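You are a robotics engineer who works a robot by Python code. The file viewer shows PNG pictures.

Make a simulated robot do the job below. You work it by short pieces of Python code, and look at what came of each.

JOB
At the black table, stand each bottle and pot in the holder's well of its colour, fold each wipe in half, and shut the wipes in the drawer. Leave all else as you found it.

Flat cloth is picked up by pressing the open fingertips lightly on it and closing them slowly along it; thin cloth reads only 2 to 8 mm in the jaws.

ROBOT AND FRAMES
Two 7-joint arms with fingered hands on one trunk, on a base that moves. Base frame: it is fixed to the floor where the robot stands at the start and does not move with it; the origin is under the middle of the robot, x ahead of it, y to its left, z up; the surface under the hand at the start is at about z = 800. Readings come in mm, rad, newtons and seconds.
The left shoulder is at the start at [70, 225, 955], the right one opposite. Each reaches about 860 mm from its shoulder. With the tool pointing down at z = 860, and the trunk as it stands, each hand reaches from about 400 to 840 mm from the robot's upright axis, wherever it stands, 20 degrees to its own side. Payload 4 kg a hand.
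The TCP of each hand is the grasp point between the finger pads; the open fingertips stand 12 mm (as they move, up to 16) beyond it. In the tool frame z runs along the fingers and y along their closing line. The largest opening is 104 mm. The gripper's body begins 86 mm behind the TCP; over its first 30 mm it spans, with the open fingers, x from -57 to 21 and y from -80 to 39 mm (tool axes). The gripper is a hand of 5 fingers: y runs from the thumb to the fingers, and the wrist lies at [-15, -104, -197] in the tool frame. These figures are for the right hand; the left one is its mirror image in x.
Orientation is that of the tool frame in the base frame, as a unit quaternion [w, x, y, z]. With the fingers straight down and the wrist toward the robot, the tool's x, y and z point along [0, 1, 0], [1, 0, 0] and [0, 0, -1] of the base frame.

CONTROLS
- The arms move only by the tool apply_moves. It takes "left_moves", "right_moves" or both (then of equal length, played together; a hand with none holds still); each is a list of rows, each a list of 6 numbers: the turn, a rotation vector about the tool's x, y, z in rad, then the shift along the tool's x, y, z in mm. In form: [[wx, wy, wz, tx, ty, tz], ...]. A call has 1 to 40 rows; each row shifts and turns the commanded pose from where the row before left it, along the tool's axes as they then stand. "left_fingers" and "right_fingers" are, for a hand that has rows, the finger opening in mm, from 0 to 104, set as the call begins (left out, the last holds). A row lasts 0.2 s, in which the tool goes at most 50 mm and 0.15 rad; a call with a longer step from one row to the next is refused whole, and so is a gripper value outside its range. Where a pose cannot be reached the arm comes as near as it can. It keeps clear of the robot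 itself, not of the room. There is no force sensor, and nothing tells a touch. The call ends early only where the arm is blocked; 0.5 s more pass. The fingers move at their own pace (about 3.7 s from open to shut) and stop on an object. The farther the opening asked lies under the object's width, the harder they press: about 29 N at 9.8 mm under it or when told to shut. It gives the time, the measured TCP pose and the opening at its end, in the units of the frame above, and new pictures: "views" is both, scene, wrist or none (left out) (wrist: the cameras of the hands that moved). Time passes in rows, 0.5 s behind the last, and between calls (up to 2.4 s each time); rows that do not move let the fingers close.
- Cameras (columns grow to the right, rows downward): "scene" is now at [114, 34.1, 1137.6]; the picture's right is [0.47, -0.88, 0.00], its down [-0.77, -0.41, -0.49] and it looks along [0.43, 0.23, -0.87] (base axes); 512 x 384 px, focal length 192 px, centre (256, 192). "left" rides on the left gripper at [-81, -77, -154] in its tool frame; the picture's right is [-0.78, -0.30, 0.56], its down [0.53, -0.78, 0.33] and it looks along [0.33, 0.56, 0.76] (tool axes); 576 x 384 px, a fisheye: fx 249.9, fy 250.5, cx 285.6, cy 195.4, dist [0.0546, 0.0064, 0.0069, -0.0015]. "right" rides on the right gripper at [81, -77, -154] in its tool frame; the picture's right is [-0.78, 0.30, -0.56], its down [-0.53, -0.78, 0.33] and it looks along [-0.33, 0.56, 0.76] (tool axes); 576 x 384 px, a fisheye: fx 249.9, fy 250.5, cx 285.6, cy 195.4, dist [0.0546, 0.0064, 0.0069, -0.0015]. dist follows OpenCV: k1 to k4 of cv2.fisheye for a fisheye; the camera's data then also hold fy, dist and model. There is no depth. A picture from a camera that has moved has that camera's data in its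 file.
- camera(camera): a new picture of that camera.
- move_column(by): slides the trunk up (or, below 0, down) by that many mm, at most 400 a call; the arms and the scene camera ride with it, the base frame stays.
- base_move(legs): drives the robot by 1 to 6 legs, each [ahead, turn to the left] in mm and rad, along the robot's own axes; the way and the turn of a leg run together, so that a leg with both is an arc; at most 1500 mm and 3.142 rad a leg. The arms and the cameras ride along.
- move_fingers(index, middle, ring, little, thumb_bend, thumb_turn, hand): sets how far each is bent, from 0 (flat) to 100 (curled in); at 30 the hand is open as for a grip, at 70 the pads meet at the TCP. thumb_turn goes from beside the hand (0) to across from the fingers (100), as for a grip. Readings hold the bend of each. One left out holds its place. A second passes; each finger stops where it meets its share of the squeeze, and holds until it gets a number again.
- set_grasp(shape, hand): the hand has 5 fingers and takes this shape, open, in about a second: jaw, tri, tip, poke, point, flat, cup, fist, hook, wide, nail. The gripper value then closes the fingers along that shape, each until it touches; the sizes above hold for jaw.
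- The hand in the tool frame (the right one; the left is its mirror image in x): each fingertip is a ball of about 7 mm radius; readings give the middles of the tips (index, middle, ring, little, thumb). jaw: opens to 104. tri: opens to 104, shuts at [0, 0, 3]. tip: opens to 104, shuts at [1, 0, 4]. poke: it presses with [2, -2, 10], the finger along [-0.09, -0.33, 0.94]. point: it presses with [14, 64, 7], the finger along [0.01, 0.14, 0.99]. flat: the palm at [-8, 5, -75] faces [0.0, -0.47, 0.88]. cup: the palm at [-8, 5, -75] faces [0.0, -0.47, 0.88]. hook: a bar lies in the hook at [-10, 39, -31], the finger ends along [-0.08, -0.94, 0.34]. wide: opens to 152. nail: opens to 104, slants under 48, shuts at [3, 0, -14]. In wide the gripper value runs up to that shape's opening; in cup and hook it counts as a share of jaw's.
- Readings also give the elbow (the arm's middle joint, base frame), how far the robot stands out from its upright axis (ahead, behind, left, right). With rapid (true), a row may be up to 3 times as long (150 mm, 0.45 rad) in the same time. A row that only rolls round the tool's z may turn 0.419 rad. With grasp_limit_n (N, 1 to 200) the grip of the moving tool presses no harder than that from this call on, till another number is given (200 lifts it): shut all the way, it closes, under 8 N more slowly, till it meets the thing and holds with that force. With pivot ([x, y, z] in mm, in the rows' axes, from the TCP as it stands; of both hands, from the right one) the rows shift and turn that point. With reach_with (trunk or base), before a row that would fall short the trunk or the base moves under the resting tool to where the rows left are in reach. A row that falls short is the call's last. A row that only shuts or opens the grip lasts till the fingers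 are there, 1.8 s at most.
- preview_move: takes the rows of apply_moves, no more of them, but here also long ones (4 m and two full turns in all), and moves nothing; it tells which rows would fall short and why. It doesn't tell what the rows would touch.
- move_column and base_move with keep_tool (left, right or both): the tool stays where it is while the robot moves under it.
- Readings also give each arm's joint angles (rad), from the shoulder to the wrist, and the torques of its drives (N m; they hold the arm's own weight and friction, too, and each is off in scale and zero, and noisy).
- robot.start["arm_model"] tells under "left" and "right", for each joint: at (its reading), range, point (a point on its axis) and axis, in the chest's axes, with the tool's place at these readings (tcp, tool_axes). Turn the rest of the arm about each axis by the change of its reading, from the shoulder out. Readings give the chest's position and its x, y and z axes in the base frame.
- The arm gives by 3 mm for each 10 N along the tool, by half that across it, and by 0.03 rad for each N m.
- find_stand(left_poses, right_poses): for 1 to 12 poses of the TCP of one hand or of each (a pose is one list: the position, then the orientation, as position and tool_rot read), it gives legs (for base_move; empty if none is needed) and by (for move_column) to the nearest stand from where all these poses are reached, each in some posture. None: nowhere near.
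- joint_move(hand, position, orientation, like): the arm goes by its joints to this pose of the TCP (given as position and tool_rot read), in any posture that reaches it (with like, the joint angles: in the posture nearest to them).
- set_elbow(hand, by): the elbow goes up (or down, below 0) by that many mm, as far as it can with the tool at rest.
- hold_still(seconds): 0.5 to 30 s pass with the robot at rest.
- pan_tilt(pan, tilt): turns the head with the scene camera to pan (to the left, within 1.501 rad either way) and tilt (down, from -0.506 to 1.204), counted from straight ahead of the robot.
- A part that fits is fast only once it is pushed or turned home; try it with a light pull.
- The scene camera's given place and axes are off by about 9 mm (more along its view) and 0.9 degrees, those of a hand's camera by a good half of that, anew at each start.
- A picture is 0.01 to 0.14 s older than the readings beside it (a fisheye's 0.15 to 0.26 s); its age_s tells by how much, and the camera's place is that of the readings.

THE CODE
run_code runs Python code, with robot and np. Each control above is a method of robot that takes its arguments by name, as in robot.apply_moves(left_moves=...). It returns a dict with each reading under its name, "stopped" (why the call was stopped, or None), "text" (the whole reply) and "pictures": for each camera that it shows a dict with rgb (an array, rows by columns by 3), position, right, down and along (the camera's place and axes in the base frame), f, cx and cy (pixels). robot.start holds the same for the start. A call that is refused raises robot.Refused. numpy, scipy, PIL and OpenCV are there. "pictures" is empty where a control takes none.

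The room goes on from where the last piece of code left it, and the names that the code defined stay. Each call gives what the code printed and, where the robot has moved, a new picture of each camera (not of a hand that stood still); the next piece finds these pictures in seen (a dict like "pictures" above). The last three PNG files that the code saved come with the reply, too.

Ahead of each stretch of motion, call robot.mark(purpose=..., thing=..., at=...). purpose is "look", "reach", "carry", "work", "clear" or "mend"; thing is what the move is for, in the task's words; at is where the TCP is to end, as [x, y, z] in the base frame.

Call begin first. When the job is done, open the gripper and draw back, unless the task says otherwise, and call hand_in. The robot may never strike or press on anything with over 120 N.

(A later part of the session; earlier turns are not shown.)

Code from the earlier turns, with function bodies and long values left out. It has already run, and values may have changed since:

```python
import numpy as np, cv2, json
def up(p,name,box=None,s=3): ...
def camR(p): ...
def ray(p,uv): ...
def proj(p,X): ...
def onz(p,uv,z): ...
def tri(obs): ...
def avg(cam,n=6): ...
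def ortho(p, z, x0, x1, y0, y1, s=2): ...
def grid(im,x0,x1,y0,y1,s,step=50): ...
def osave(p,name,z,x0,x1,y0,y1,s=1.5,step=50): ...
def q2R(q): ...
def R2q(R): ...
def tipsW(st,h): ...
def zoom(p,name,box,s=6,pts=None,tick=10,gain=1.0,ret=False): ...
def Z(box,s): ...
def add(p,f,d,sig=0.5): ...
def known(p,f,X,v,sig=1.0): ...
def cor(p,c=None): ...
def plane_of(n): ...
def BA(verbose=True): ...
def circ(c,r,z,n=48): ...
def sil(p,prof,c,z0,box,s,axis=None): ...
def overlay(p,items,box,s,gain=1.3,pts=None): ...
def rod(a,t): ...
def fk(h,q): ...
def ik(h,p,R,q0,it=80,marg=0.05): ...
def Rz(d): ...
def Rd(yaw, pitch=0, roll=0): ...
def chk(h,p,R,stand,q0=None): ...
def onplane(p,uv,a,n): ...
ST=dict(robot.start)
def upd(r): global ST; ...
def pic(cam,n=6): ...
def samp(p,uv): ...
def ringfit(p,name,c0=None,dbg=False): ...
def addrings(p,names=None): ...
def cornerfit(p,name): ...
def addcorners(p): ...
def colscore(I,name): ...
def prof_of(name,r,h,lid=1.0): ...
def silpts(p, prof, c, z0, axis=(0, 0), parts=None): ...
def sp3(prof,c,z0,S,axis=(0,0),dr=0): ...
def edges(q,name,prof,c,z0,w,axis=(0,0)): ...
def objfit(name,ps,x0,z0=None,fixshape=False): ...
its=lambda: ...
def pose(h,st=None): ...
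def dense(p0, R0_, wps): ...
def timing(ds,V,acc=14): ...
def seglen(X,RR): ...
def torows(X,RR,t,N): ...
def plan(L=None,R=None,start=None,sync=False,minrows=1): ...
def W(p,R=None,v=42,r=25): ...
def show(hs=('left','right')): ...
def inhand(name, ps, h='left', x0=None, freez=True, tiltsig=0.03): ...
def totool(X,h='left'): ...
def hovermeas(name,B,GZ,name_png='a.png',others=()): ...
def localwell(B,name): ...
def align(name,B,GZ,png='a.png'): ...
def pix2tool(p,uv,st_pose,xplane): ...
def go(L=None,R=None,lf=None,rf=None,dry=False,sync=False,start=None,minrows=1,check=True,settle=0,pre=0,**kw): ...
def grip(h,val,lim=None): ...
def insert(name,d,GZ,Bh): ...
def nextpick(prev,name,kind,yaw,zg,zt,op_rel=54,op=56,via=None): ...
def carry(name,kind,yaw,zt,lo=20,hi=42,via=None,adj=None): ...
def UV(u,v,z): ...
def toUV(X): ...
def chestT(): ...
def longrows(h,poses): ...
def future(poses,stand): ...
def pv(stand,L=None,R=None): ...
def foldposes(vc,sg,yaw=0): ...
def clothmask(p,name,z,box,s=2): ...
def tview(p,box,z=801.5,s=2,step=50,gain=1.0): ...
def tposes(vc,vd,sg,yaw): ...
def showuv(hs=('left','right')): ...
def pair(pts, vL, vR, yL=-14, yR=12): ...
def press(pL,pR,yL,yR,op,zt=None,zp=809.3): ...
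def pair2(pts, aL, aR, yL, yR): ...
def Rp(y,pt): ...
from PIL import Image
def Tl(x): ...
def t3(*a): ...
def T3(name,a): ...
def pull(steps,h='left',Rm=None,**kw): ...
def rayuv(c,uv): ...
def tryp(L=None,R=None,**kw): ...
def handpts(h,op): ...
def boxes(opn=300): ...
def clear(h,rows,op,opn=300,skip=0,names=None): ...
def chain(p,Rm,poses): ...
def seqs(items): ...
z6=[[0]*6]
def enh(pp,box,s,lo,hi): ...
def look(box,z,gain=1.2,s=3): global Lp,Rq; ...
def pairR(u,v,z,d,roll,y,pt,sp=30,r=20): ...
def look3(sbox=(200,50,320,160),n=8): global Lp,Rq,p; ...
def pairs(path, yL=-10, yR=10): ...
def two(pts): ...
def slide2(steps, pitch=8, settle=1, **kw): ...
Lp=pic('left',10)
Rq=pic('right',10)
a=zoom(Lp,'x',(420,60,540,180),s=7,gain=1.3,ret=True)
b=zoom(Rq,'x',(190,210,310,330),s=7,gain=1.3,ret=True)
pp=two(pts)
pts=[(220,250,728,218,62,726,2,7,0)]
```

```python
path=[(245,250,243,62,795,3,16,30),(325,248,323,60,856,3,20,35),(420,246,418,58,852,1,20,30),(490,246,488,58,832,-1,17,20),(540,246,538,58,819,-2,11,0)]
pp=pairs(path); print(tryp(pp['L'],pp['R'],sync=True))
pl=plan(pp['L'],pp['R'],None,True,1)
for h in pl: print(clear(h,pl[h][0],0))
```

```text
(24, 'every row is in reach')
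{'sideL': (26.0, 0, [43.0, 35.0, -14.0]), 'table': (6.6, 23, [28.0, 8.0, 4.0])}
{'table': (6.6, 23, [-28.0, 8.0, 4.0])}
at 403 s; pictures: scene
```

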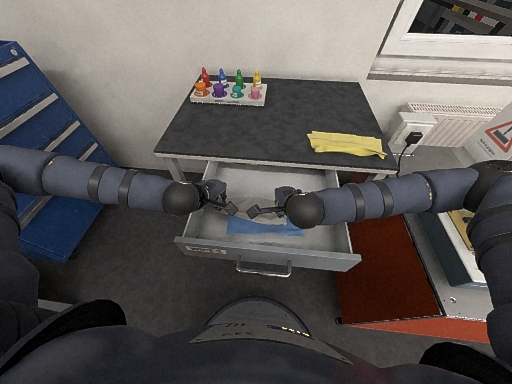

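```python
robot.mark(purpose="mend",thing="white wipe",at=UV(540,246,819).tolist())
r=go(**pp,sync=True,settle=2); showuv(); print(ST['right_fingertips'],ST['left_fingertips'])
look((360,600,-40,320),803,gain=1.2)
p=pic('scene',6); zoom(p,'s.png',(190,90,330,180),s=8,gain=1.1)
```

```text
left [503.7 313.6 817.4] yaw/pitch/roll [-2.7 -2.1 -0.4] open 0.0 elbow [115.0, 431.0, 1057.0] q [1.59, 0.34, -1.77, 0.86, 1.47, -0.87, 0.44]
right [525.2 127.4 818.7] yaw/pitch/roll [17.4 -1.6  0.5] open 0.0 elbow [197.0, -117.0, 1036.0] q [1.52, 0.1, -1.58, 0.73, -1.9, 0.97, -2.58]
t 408.4 base [-229.5, 71.3, 0.132] chest z 1054.7
left uv [540.3 245.2 817.4] ypr [-10.2  -2.1  -0.4] open 0.0 tips z [812.8 812.  816.2 828.7 813.5] tq [20.9, -0.11, 5.97, -1.61, -0.35, 0.79, 0.03]
right uv [537.3  57.8 818.7] ypr [ 9.9 -1.6  0.5] open 0.0 tips z [814.6 813.4 817.7 830.2 815. ] tq [21.88, 0.42, 3.79, 0.97, -0.34, -0.62, 0.23]
[[6.8, 3.3, 4.1], [-10.8, 3.5, 5.1], [-28.1, -0.3, 0.8], [-40.8, 1.8, -11.9], [1.0, -9.8, 4.0]] [[-6.5, 3.7, 4.5], [11.9, 3.8, 5.2], [26.8, -0.3, 1.0], [42.8, 1.2, -11.6], [0.7, -8.2, 4.2]]
at 408 s; pictures: scene, right, left, t.png, lr.png, s.png
```

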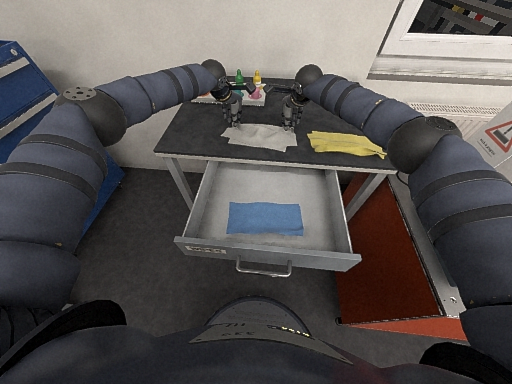

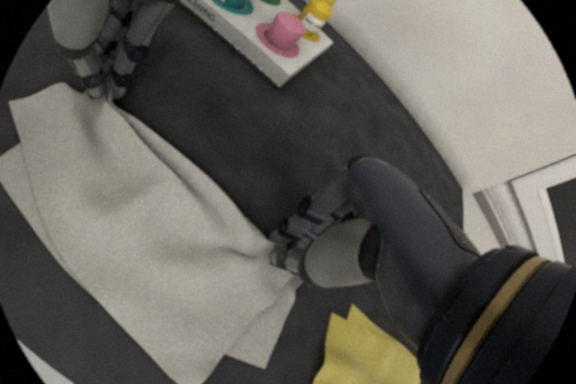

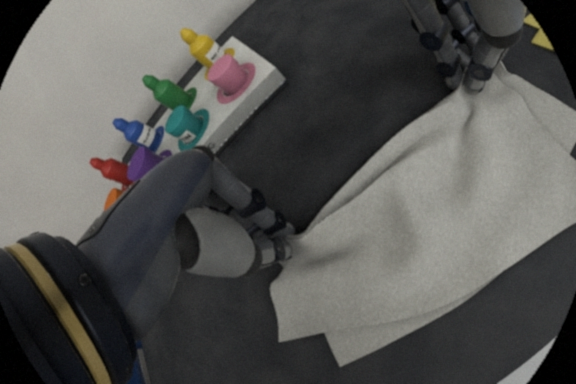

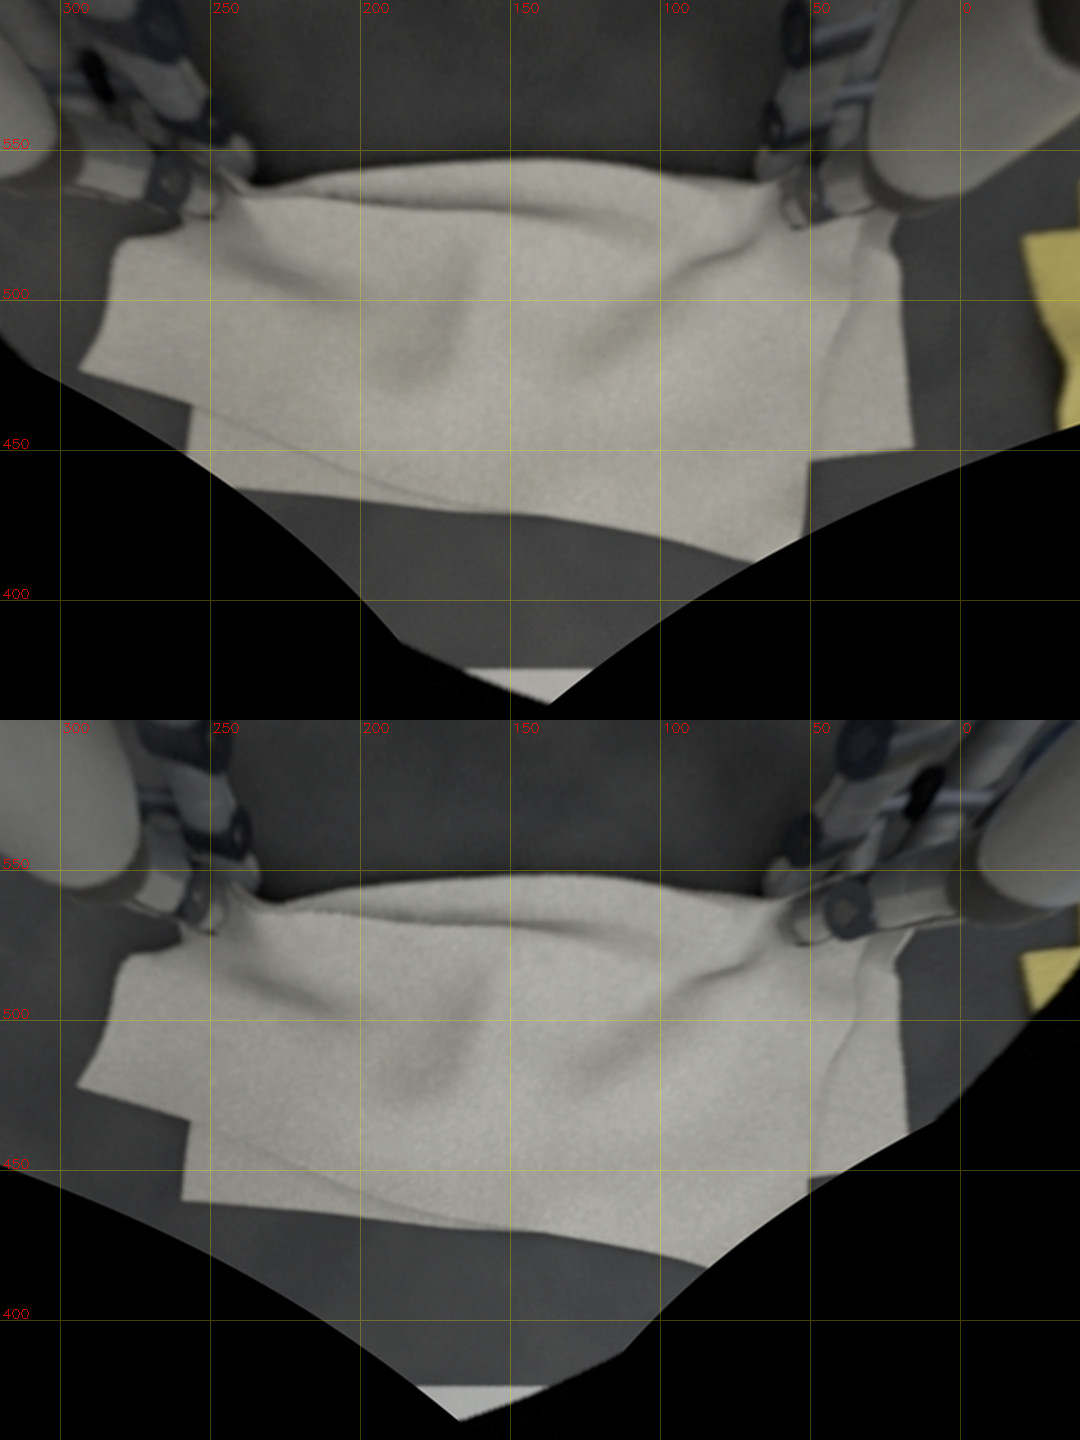

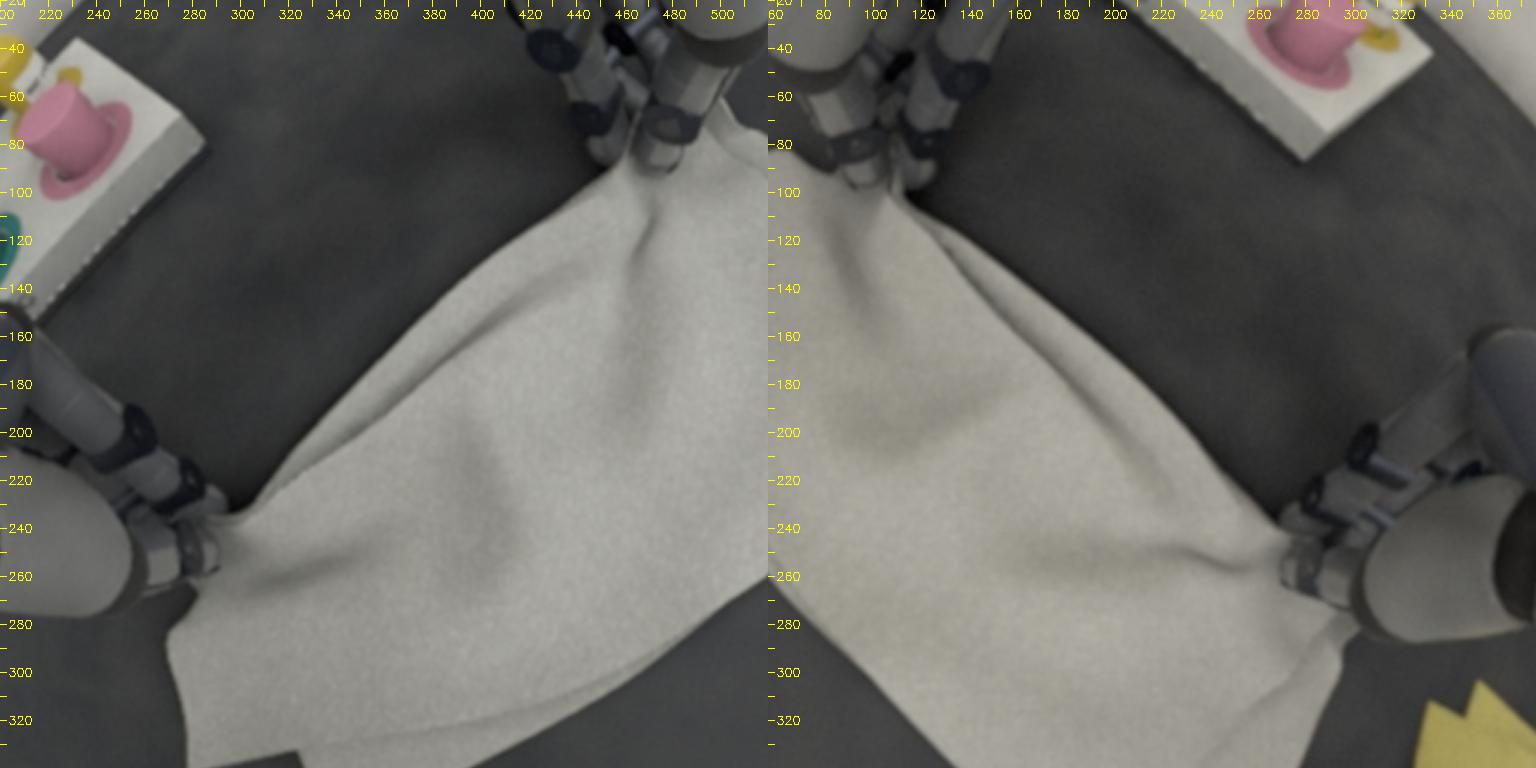

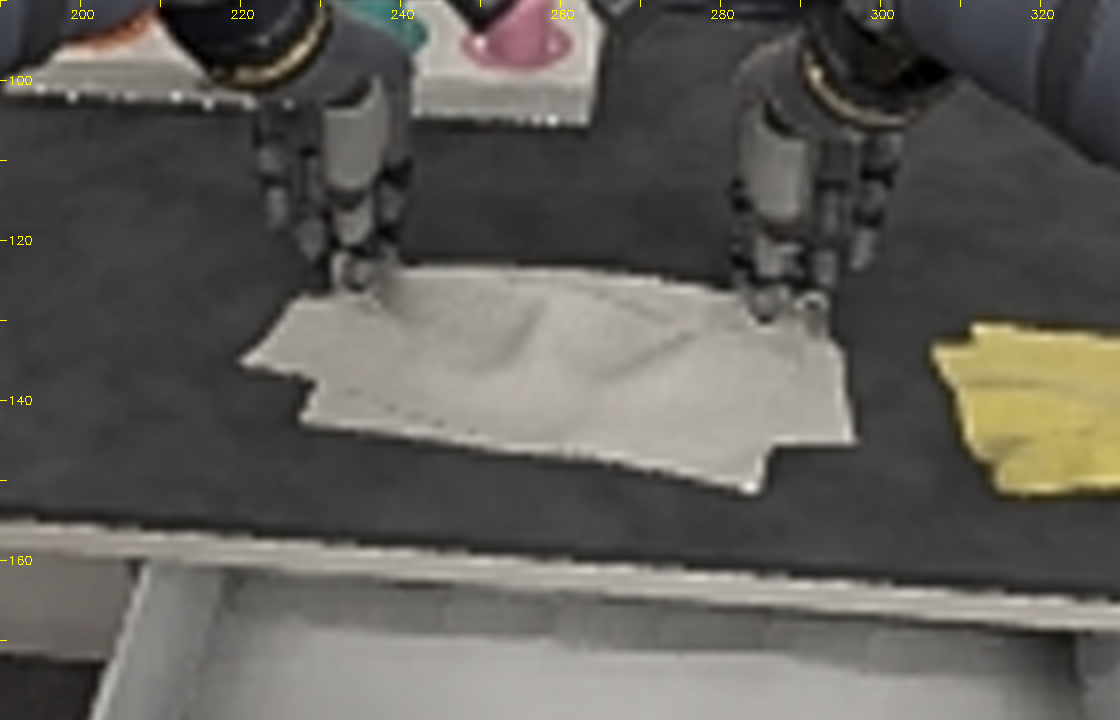

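```python
path=[(558,246,556,58,818,3,3,3),(577,244,573,56,821,8,6,4),(572,244,568,56,848,8,10,10),(505,243,503,55,858,3,18,0)]
pp=pairs(path); print(tryp(pp['L'],pp['R'],sync=True))
pl=plan(pp['L'],pp['R'],None,True,1)
for h in pl: print(clear(h,pl[h][0],36))
for i,r_ in enumerate(pl['left'][0]): print(i,np.round(r_,2))
```

```text
(22, 'every row is in reach')
{'table': (4.6, 0, [28.0, 26.0, 4.0])}
{'table': (5.8, 9, [0.0, -26.0, 3.0])}
0 [-0.   0.  -0.   0.4  1.7 -0.1]
1 [-0.   0.  -0.   0.4  1.7 -0.1]
2 [-0.   0.  -0.   0.4  1.7 -0.1]
3 [-0.   0.  -0.   0.4  1.7 -0.1]
4 [-0.   0.  -0.   0.4  1.7 -0.1]
5 [-0.   0.  -0.   0.4  1.7 -0.1]
6 [-0.   0.  -0.   0.4  1.7 -0. ]
7 [-0.   0.  -0.   0.4  1.7 -0. ]
8 [-0.   0.  -0.   0.4  1.7 -0. ]
9 [-0.   0.  -0.   0.3  1.7 -0.1]
10 [-0.   0.  -0.   0.4  3.7 -0.3]
11 [-0.   0.   0.   0.3  3.9 -0.3]
12 [-0.   0.   0.   0.3  4.  -0.3]
13 [-0.   0.  -0.   0.3  4.  -0.2]
14 [-0.   0.   0.   0.2  2.9 -1.3]
15 [ 0.   0.   0.  -0.   0.3 -9.3]
16 [ 0.   0.   0.  -0.1 -0.6 -9.8]
17 [ 0.  -0.  -0.  -1.2 -6.1 -8.5]
18 [  0.   -0.   -0.   -3.2 -16.4  -5.2]
19 [  0.   -0.   -0.   -3.2 -16.8  -4.5]
20 [  0.   -0.   -0.   -3.2 -16.8  -4.1]
21 [ 0.  -0.   0.  -1.6 -8.4 -1.8]
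at 408 s; pictures: scene
```

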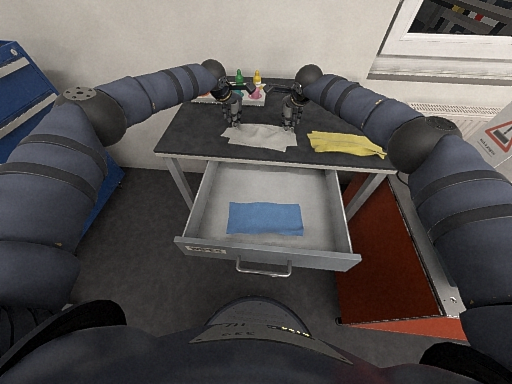

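```python
r=go(**pp,sync=True,settle=2,lf=36,rf=36); showuv()
look((380,620,-40,320),803,gain=1.2)
p=pic('scene',6); zoom(p,'s.png',(190,90,330,180),s=8,gain=1.1)
```

```text
left [468.5 306.8 857.5] yaw/pitch/roll [-2.3  2.7  0.7] open 37.4 elbow [88.0, 476.0, 1094.0] q [1.73, 0.5, -1.86, 1.24, 1.31, -0.86, 0.74]
right [492.2 120.  858.8] yaw/pitch/roll [17.4  2.8 -0.3] open 35.3 elbow [198.0, -173.0, 1061.0] q [1.6, 0.27, -1.63, 1.12, -2.01, 1.02, -2.32]
t 413.4 base [-229.5, 71.3, 0.132] chest z 1052.7
left uv [504.5 243.  857.5] ypr [-9.8  2.7  0.7] open 37.4 tips z [855.  854.4 858.7 870.4 853.1] tq [19.25, -0.83, 7.35, -1.9, -0.41, 0.6, -0.05]
right uv [503.7  54.7 858.8] ypr [ 9.9  2.8 -0.3] open 35.3 tips z [856.1 856.1 860.1 872.  854.6] tq [20.31, -0.63, 5.55, -0.31, -0.37, -0.55, 0.11]
at 413 s; pictures: scene, right, left, t.png, lr.png, s.png
```

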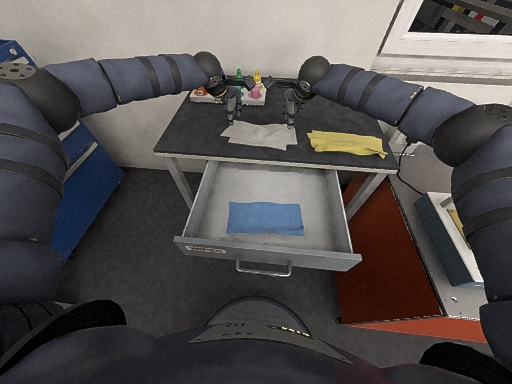

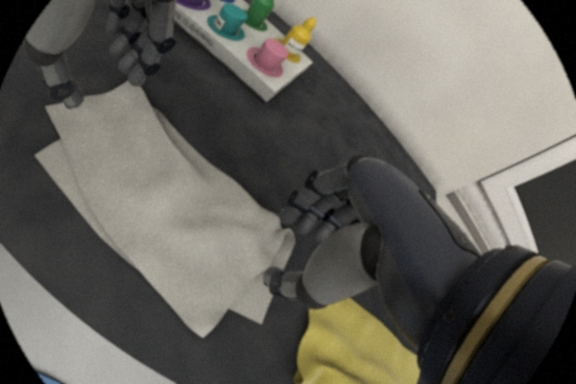

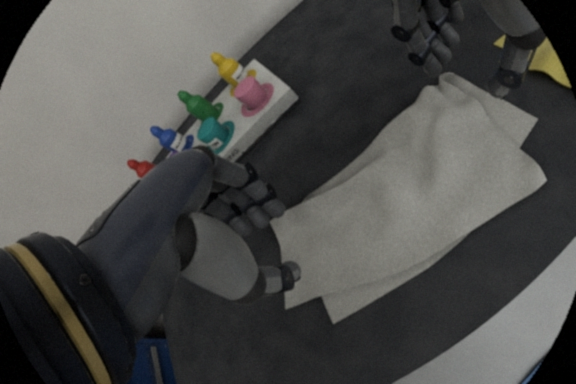

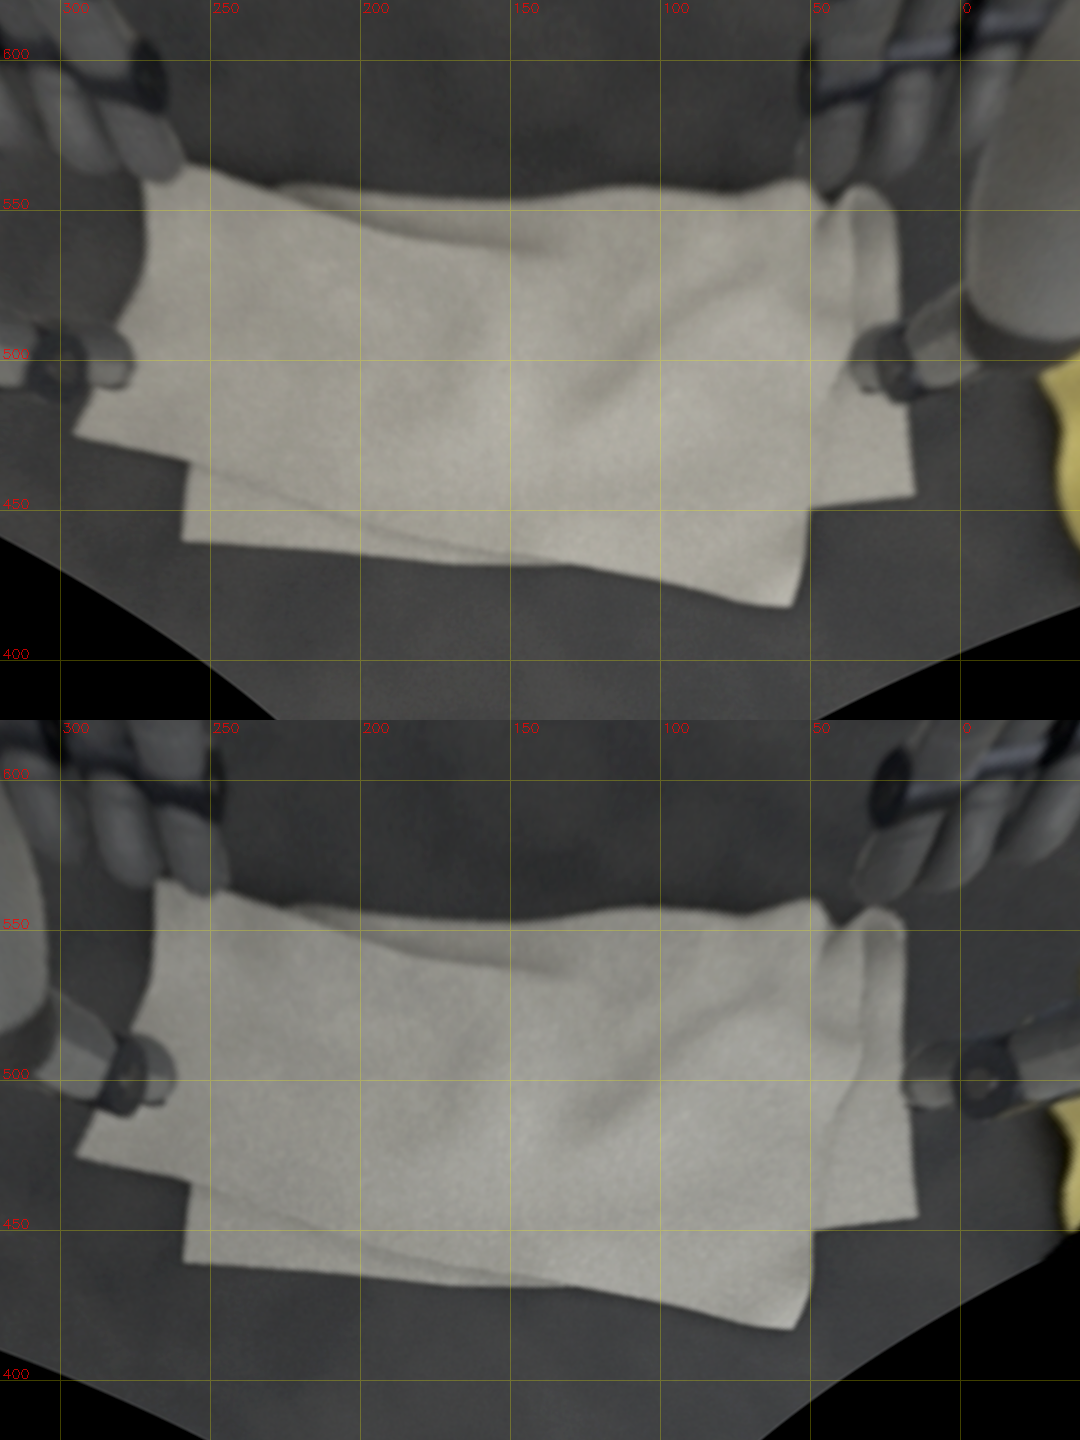

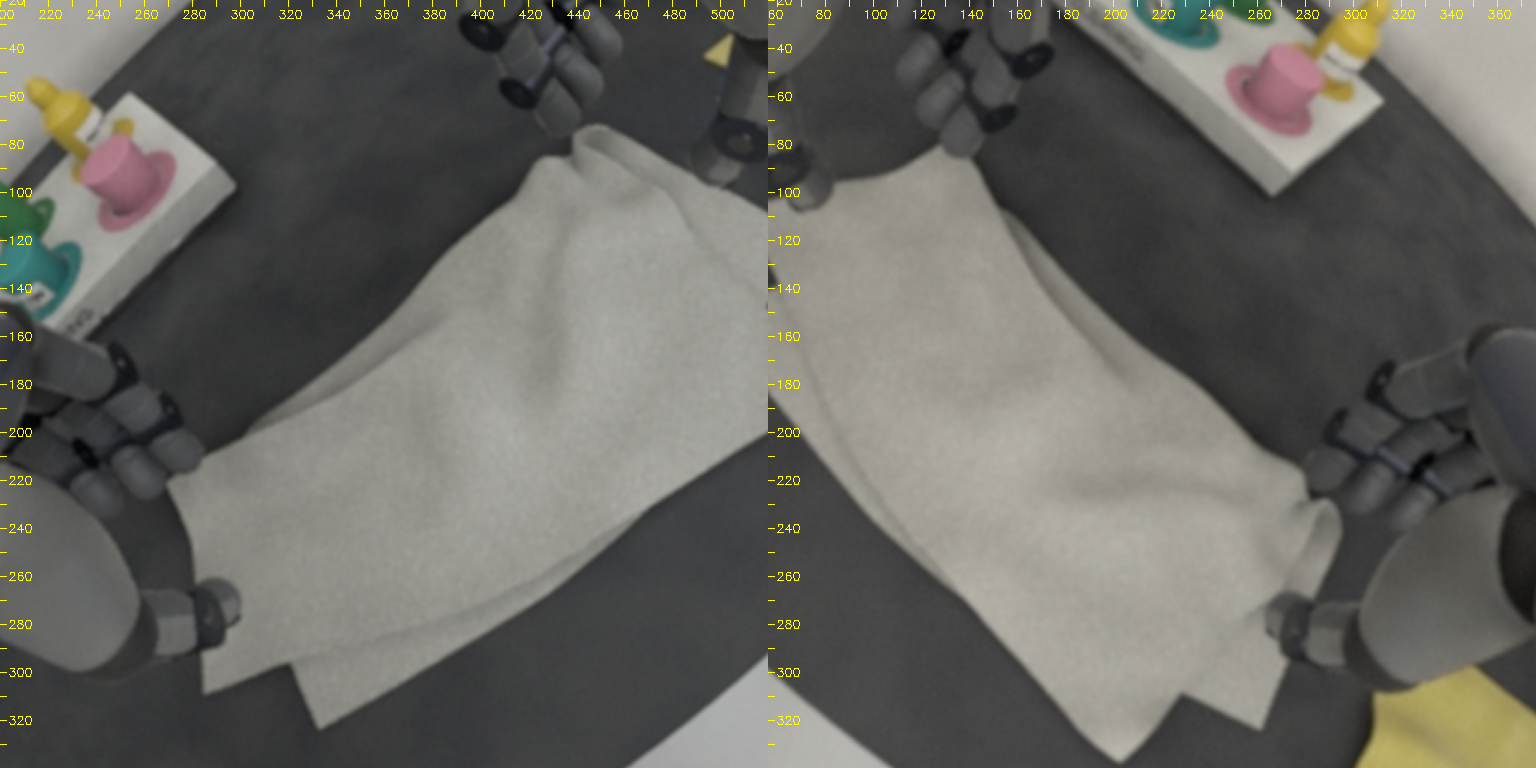

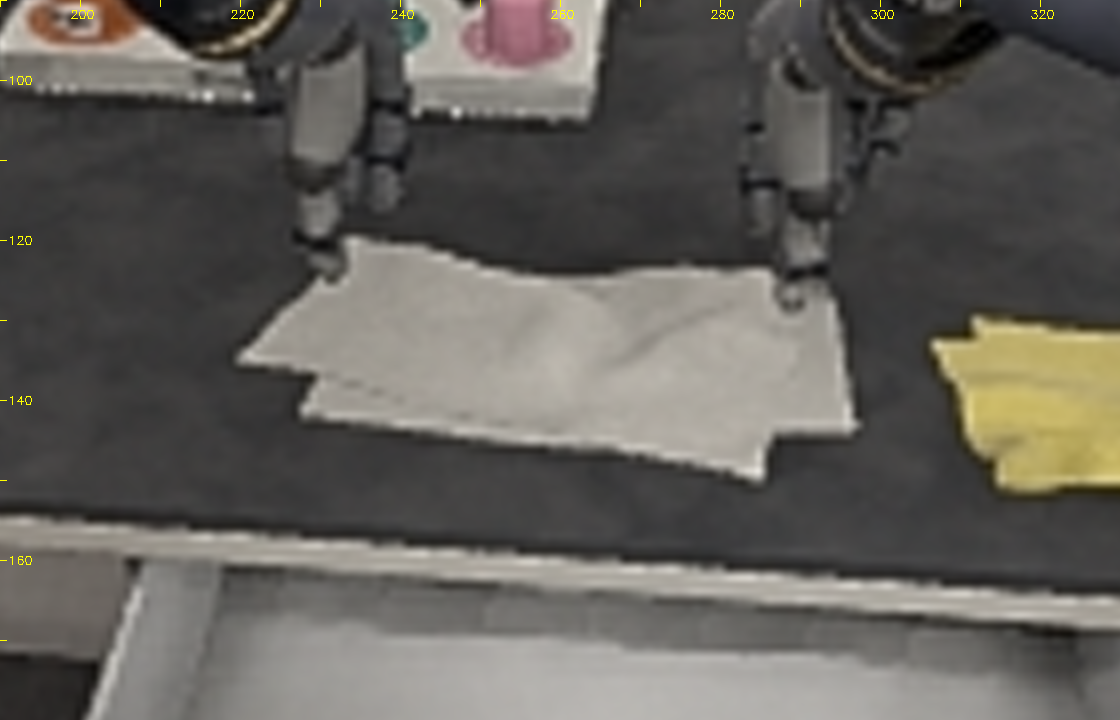

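```python
def thumbs(pts,op=36):
    # thumb-tip centres (uL,vL,zL,uR,vR,zR,pitch,speed,radius)
    out={'L':[],'R':[]}
    for q in pts:
        for k,y,c in (('L',-10,q[0:3]),('R',10,q[3:6])):
            Rm=Rp(y,q[6]); out[k].append(W(UV(*c)-Rm@np.array([0,-(op/2+8),2.6]),Rm,v=q[7],r=q[8]))
    return out
pts=[(490,243,825,510,58,828,8,14,6),(490,243,812,510,58,812,8,7,0),(490,243,806.8,510,58,806.8,8,3,0)]
pp=thumbs(pts); print(tryp(pp['L'],pp['R'],sync=True))
pp2=thumbs(pts+[(469.5,213.6,806.8,542.4,43.7,806.8,8,4,0)]); print(tryp(pp2['L'],pp2['R'],sync=True))
robot.mark(purpose="work",thing="white wipe",at=UV(495,209,813).tolist())
r=go(**pp,sync=True); showuv()
r=slide2([((-20.5/9,-29.4/9,0),(32.4/9,-14.3/9,0))]*6,settle=1)
look((380,620,-40,320),803,gain=1.2)
p=pic('scene',6); zoom(p,'s.png',(190,90,330,180),s=8,gain=1.1)
```

```text
(8, 'every row is in reach')
(17, 'every row is in reach')
left [479.1 303.3 816.7] yaw/pitch/roll [-2.8  7.8  1.4] open 37.4 elbow [91.0, 475.0, 1068.0] q [1.64, 0.49, -1.88, 1.25, 1.1, -0.74, 0.89]
right [521.2 131.9 816.8] yaw/pitch/roll [17.8  8.  -1.6] open 37.1 elbow [199.0, -150.0, 1035.0] q [1.52, 0.2, -1.68, 0.99, -2.13, 0.87, -2.29]
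t 415.5 base [-229.5, 71.3, 0.132] chest z 1052.8
left uv [514.6 238.2 816.7] ypr [-10.3   7.8   1.4] open 37.4 tips z [816.4 816.  820.5 832.5 810. ] tq [17.92, -0.81, 6.25, -1.31, -0.36, 0.3, -0.03]
right uv [534.   62.7 816.8] ypr [10.3  8.  -1.6] open 37.1 tips z [816.3 816.6 821.  833.2 810.4] tq [17.25, -0.48, 3.35, 0.32, -0.31, -0.39, 0.13]
None
left uv [501.1 220.1 817. ] ypr [-10.4   7.9   1.5] open 37.1 tips z [816.7 816.4 820.9 832.9 810.3] tq [16.32, -0.71, 6.09, -0.18, -0.15, 0.48, 0.14]
right uv [554.9  54.1 816.6] ypr [10.3  7.8 -1.6] open 36.7 tips z [816.  816.3 820.7 832.9 811.7] tq [18.42, 0.99, 3.25, -0.25, -0.67, -0.29, 0.1]
at 418 s; pictures: scene, right, left, t.png, lr.png, s.png
```

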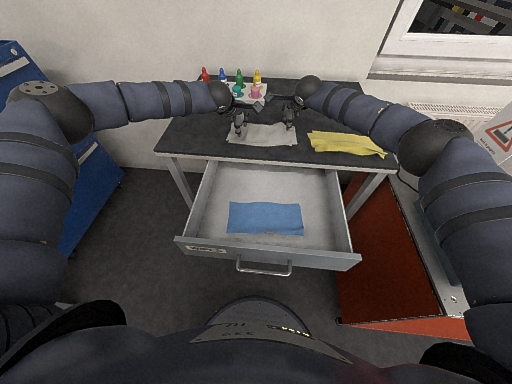

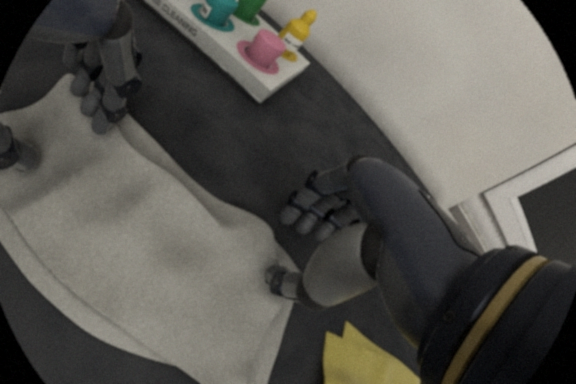

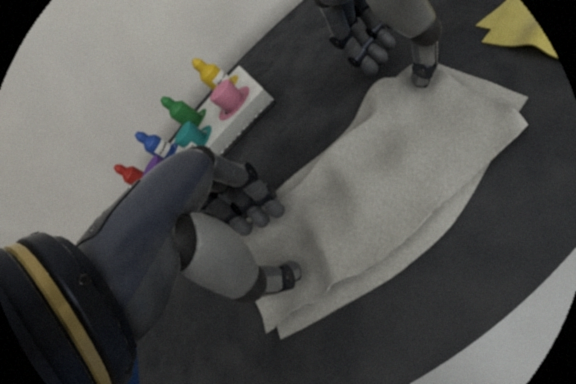

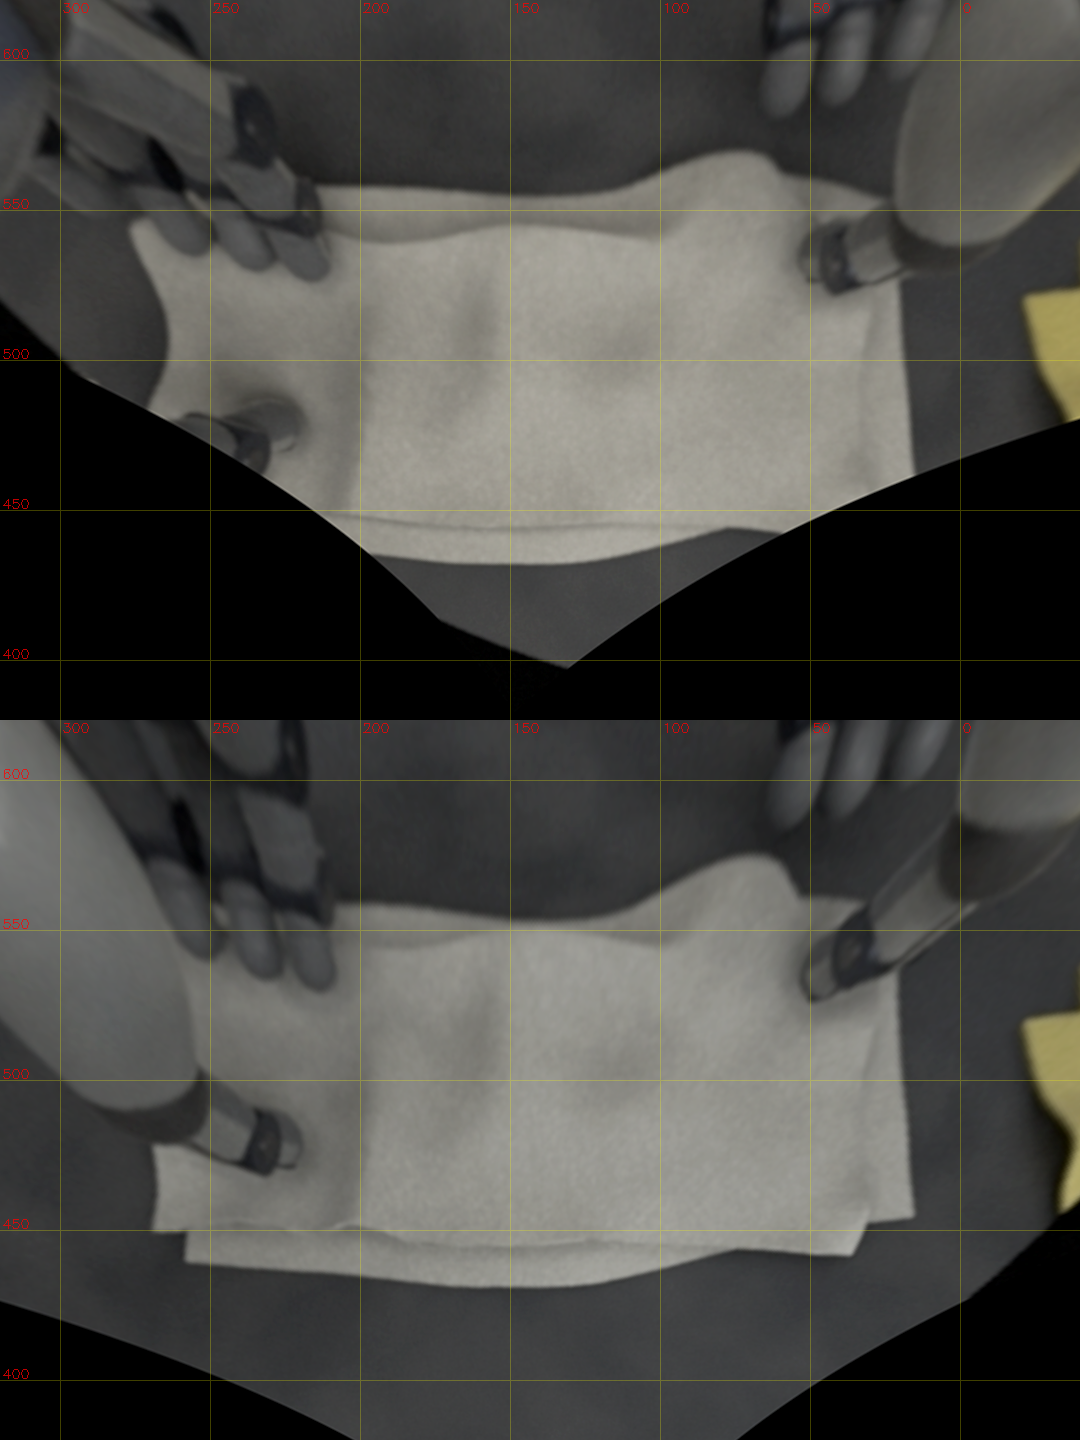

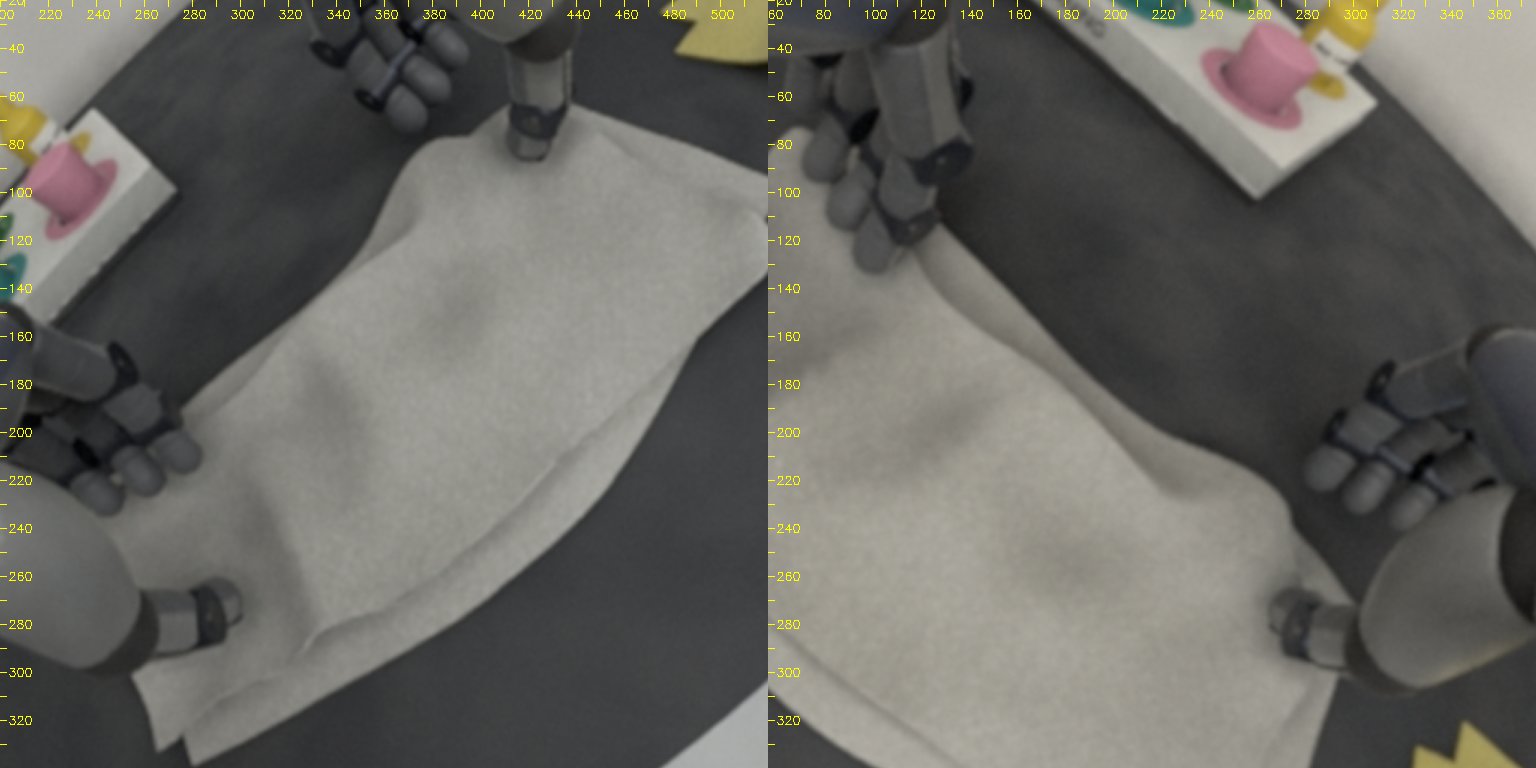

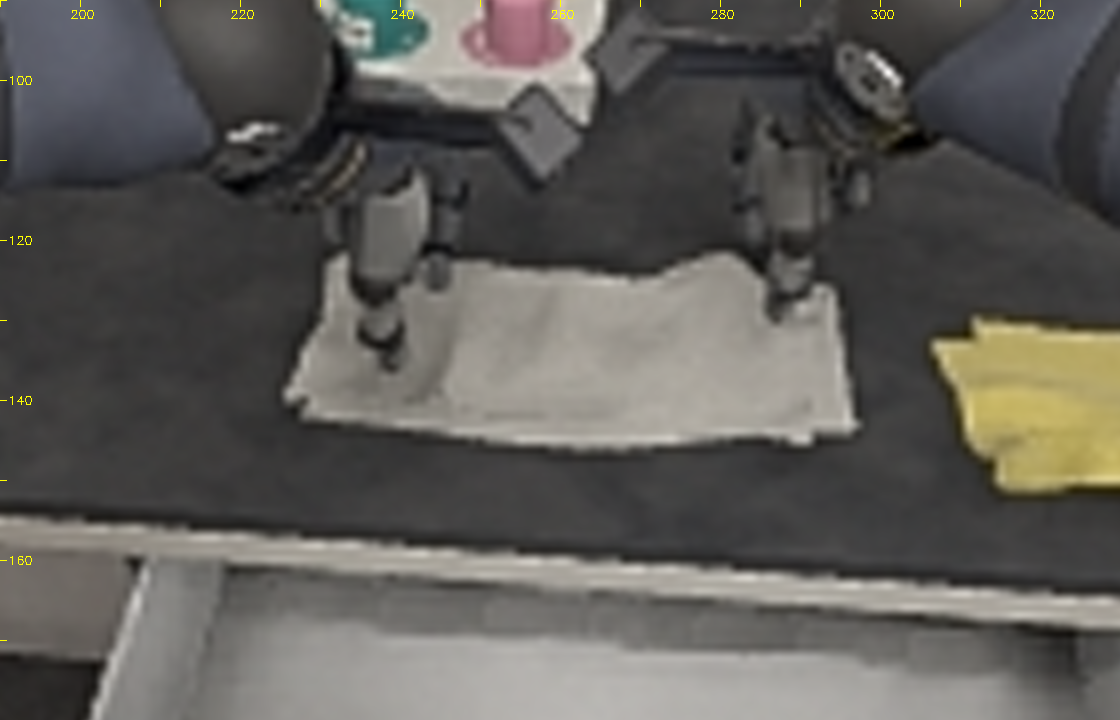

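```python
r=slide2([((-13/5,-7/5,0),(7/5,-19/5,0))]*5,settle=1)
look((380,620,-40,320),803,gain=1.2)
p=pic('scene',6); zoom(p,'s.png',(190,90,330,180),s=8,gain=1.1)
```

```text
None
left uv [488.3 212.2 816.7] ypr [-10.4   8.    1.3] open 36.7 tips z [816.5 816.1 821.1 833.4 810.9] tq [16.59, -1.0, 5.74, -0.88, -0.02, -0.02, -0.08]
right uv [562.3  36.6 817.2] ypr [10.3  7.9 -1.5] open 36.4 tips z [816.7 817.  821.3 833.5 810.3] tq [17.98, 1.76, 2.79, -1.1, -0.58, 0.23, -0.11]
at 419 s; pictures: scene, right, left, t.png, lr.png, s.png
```

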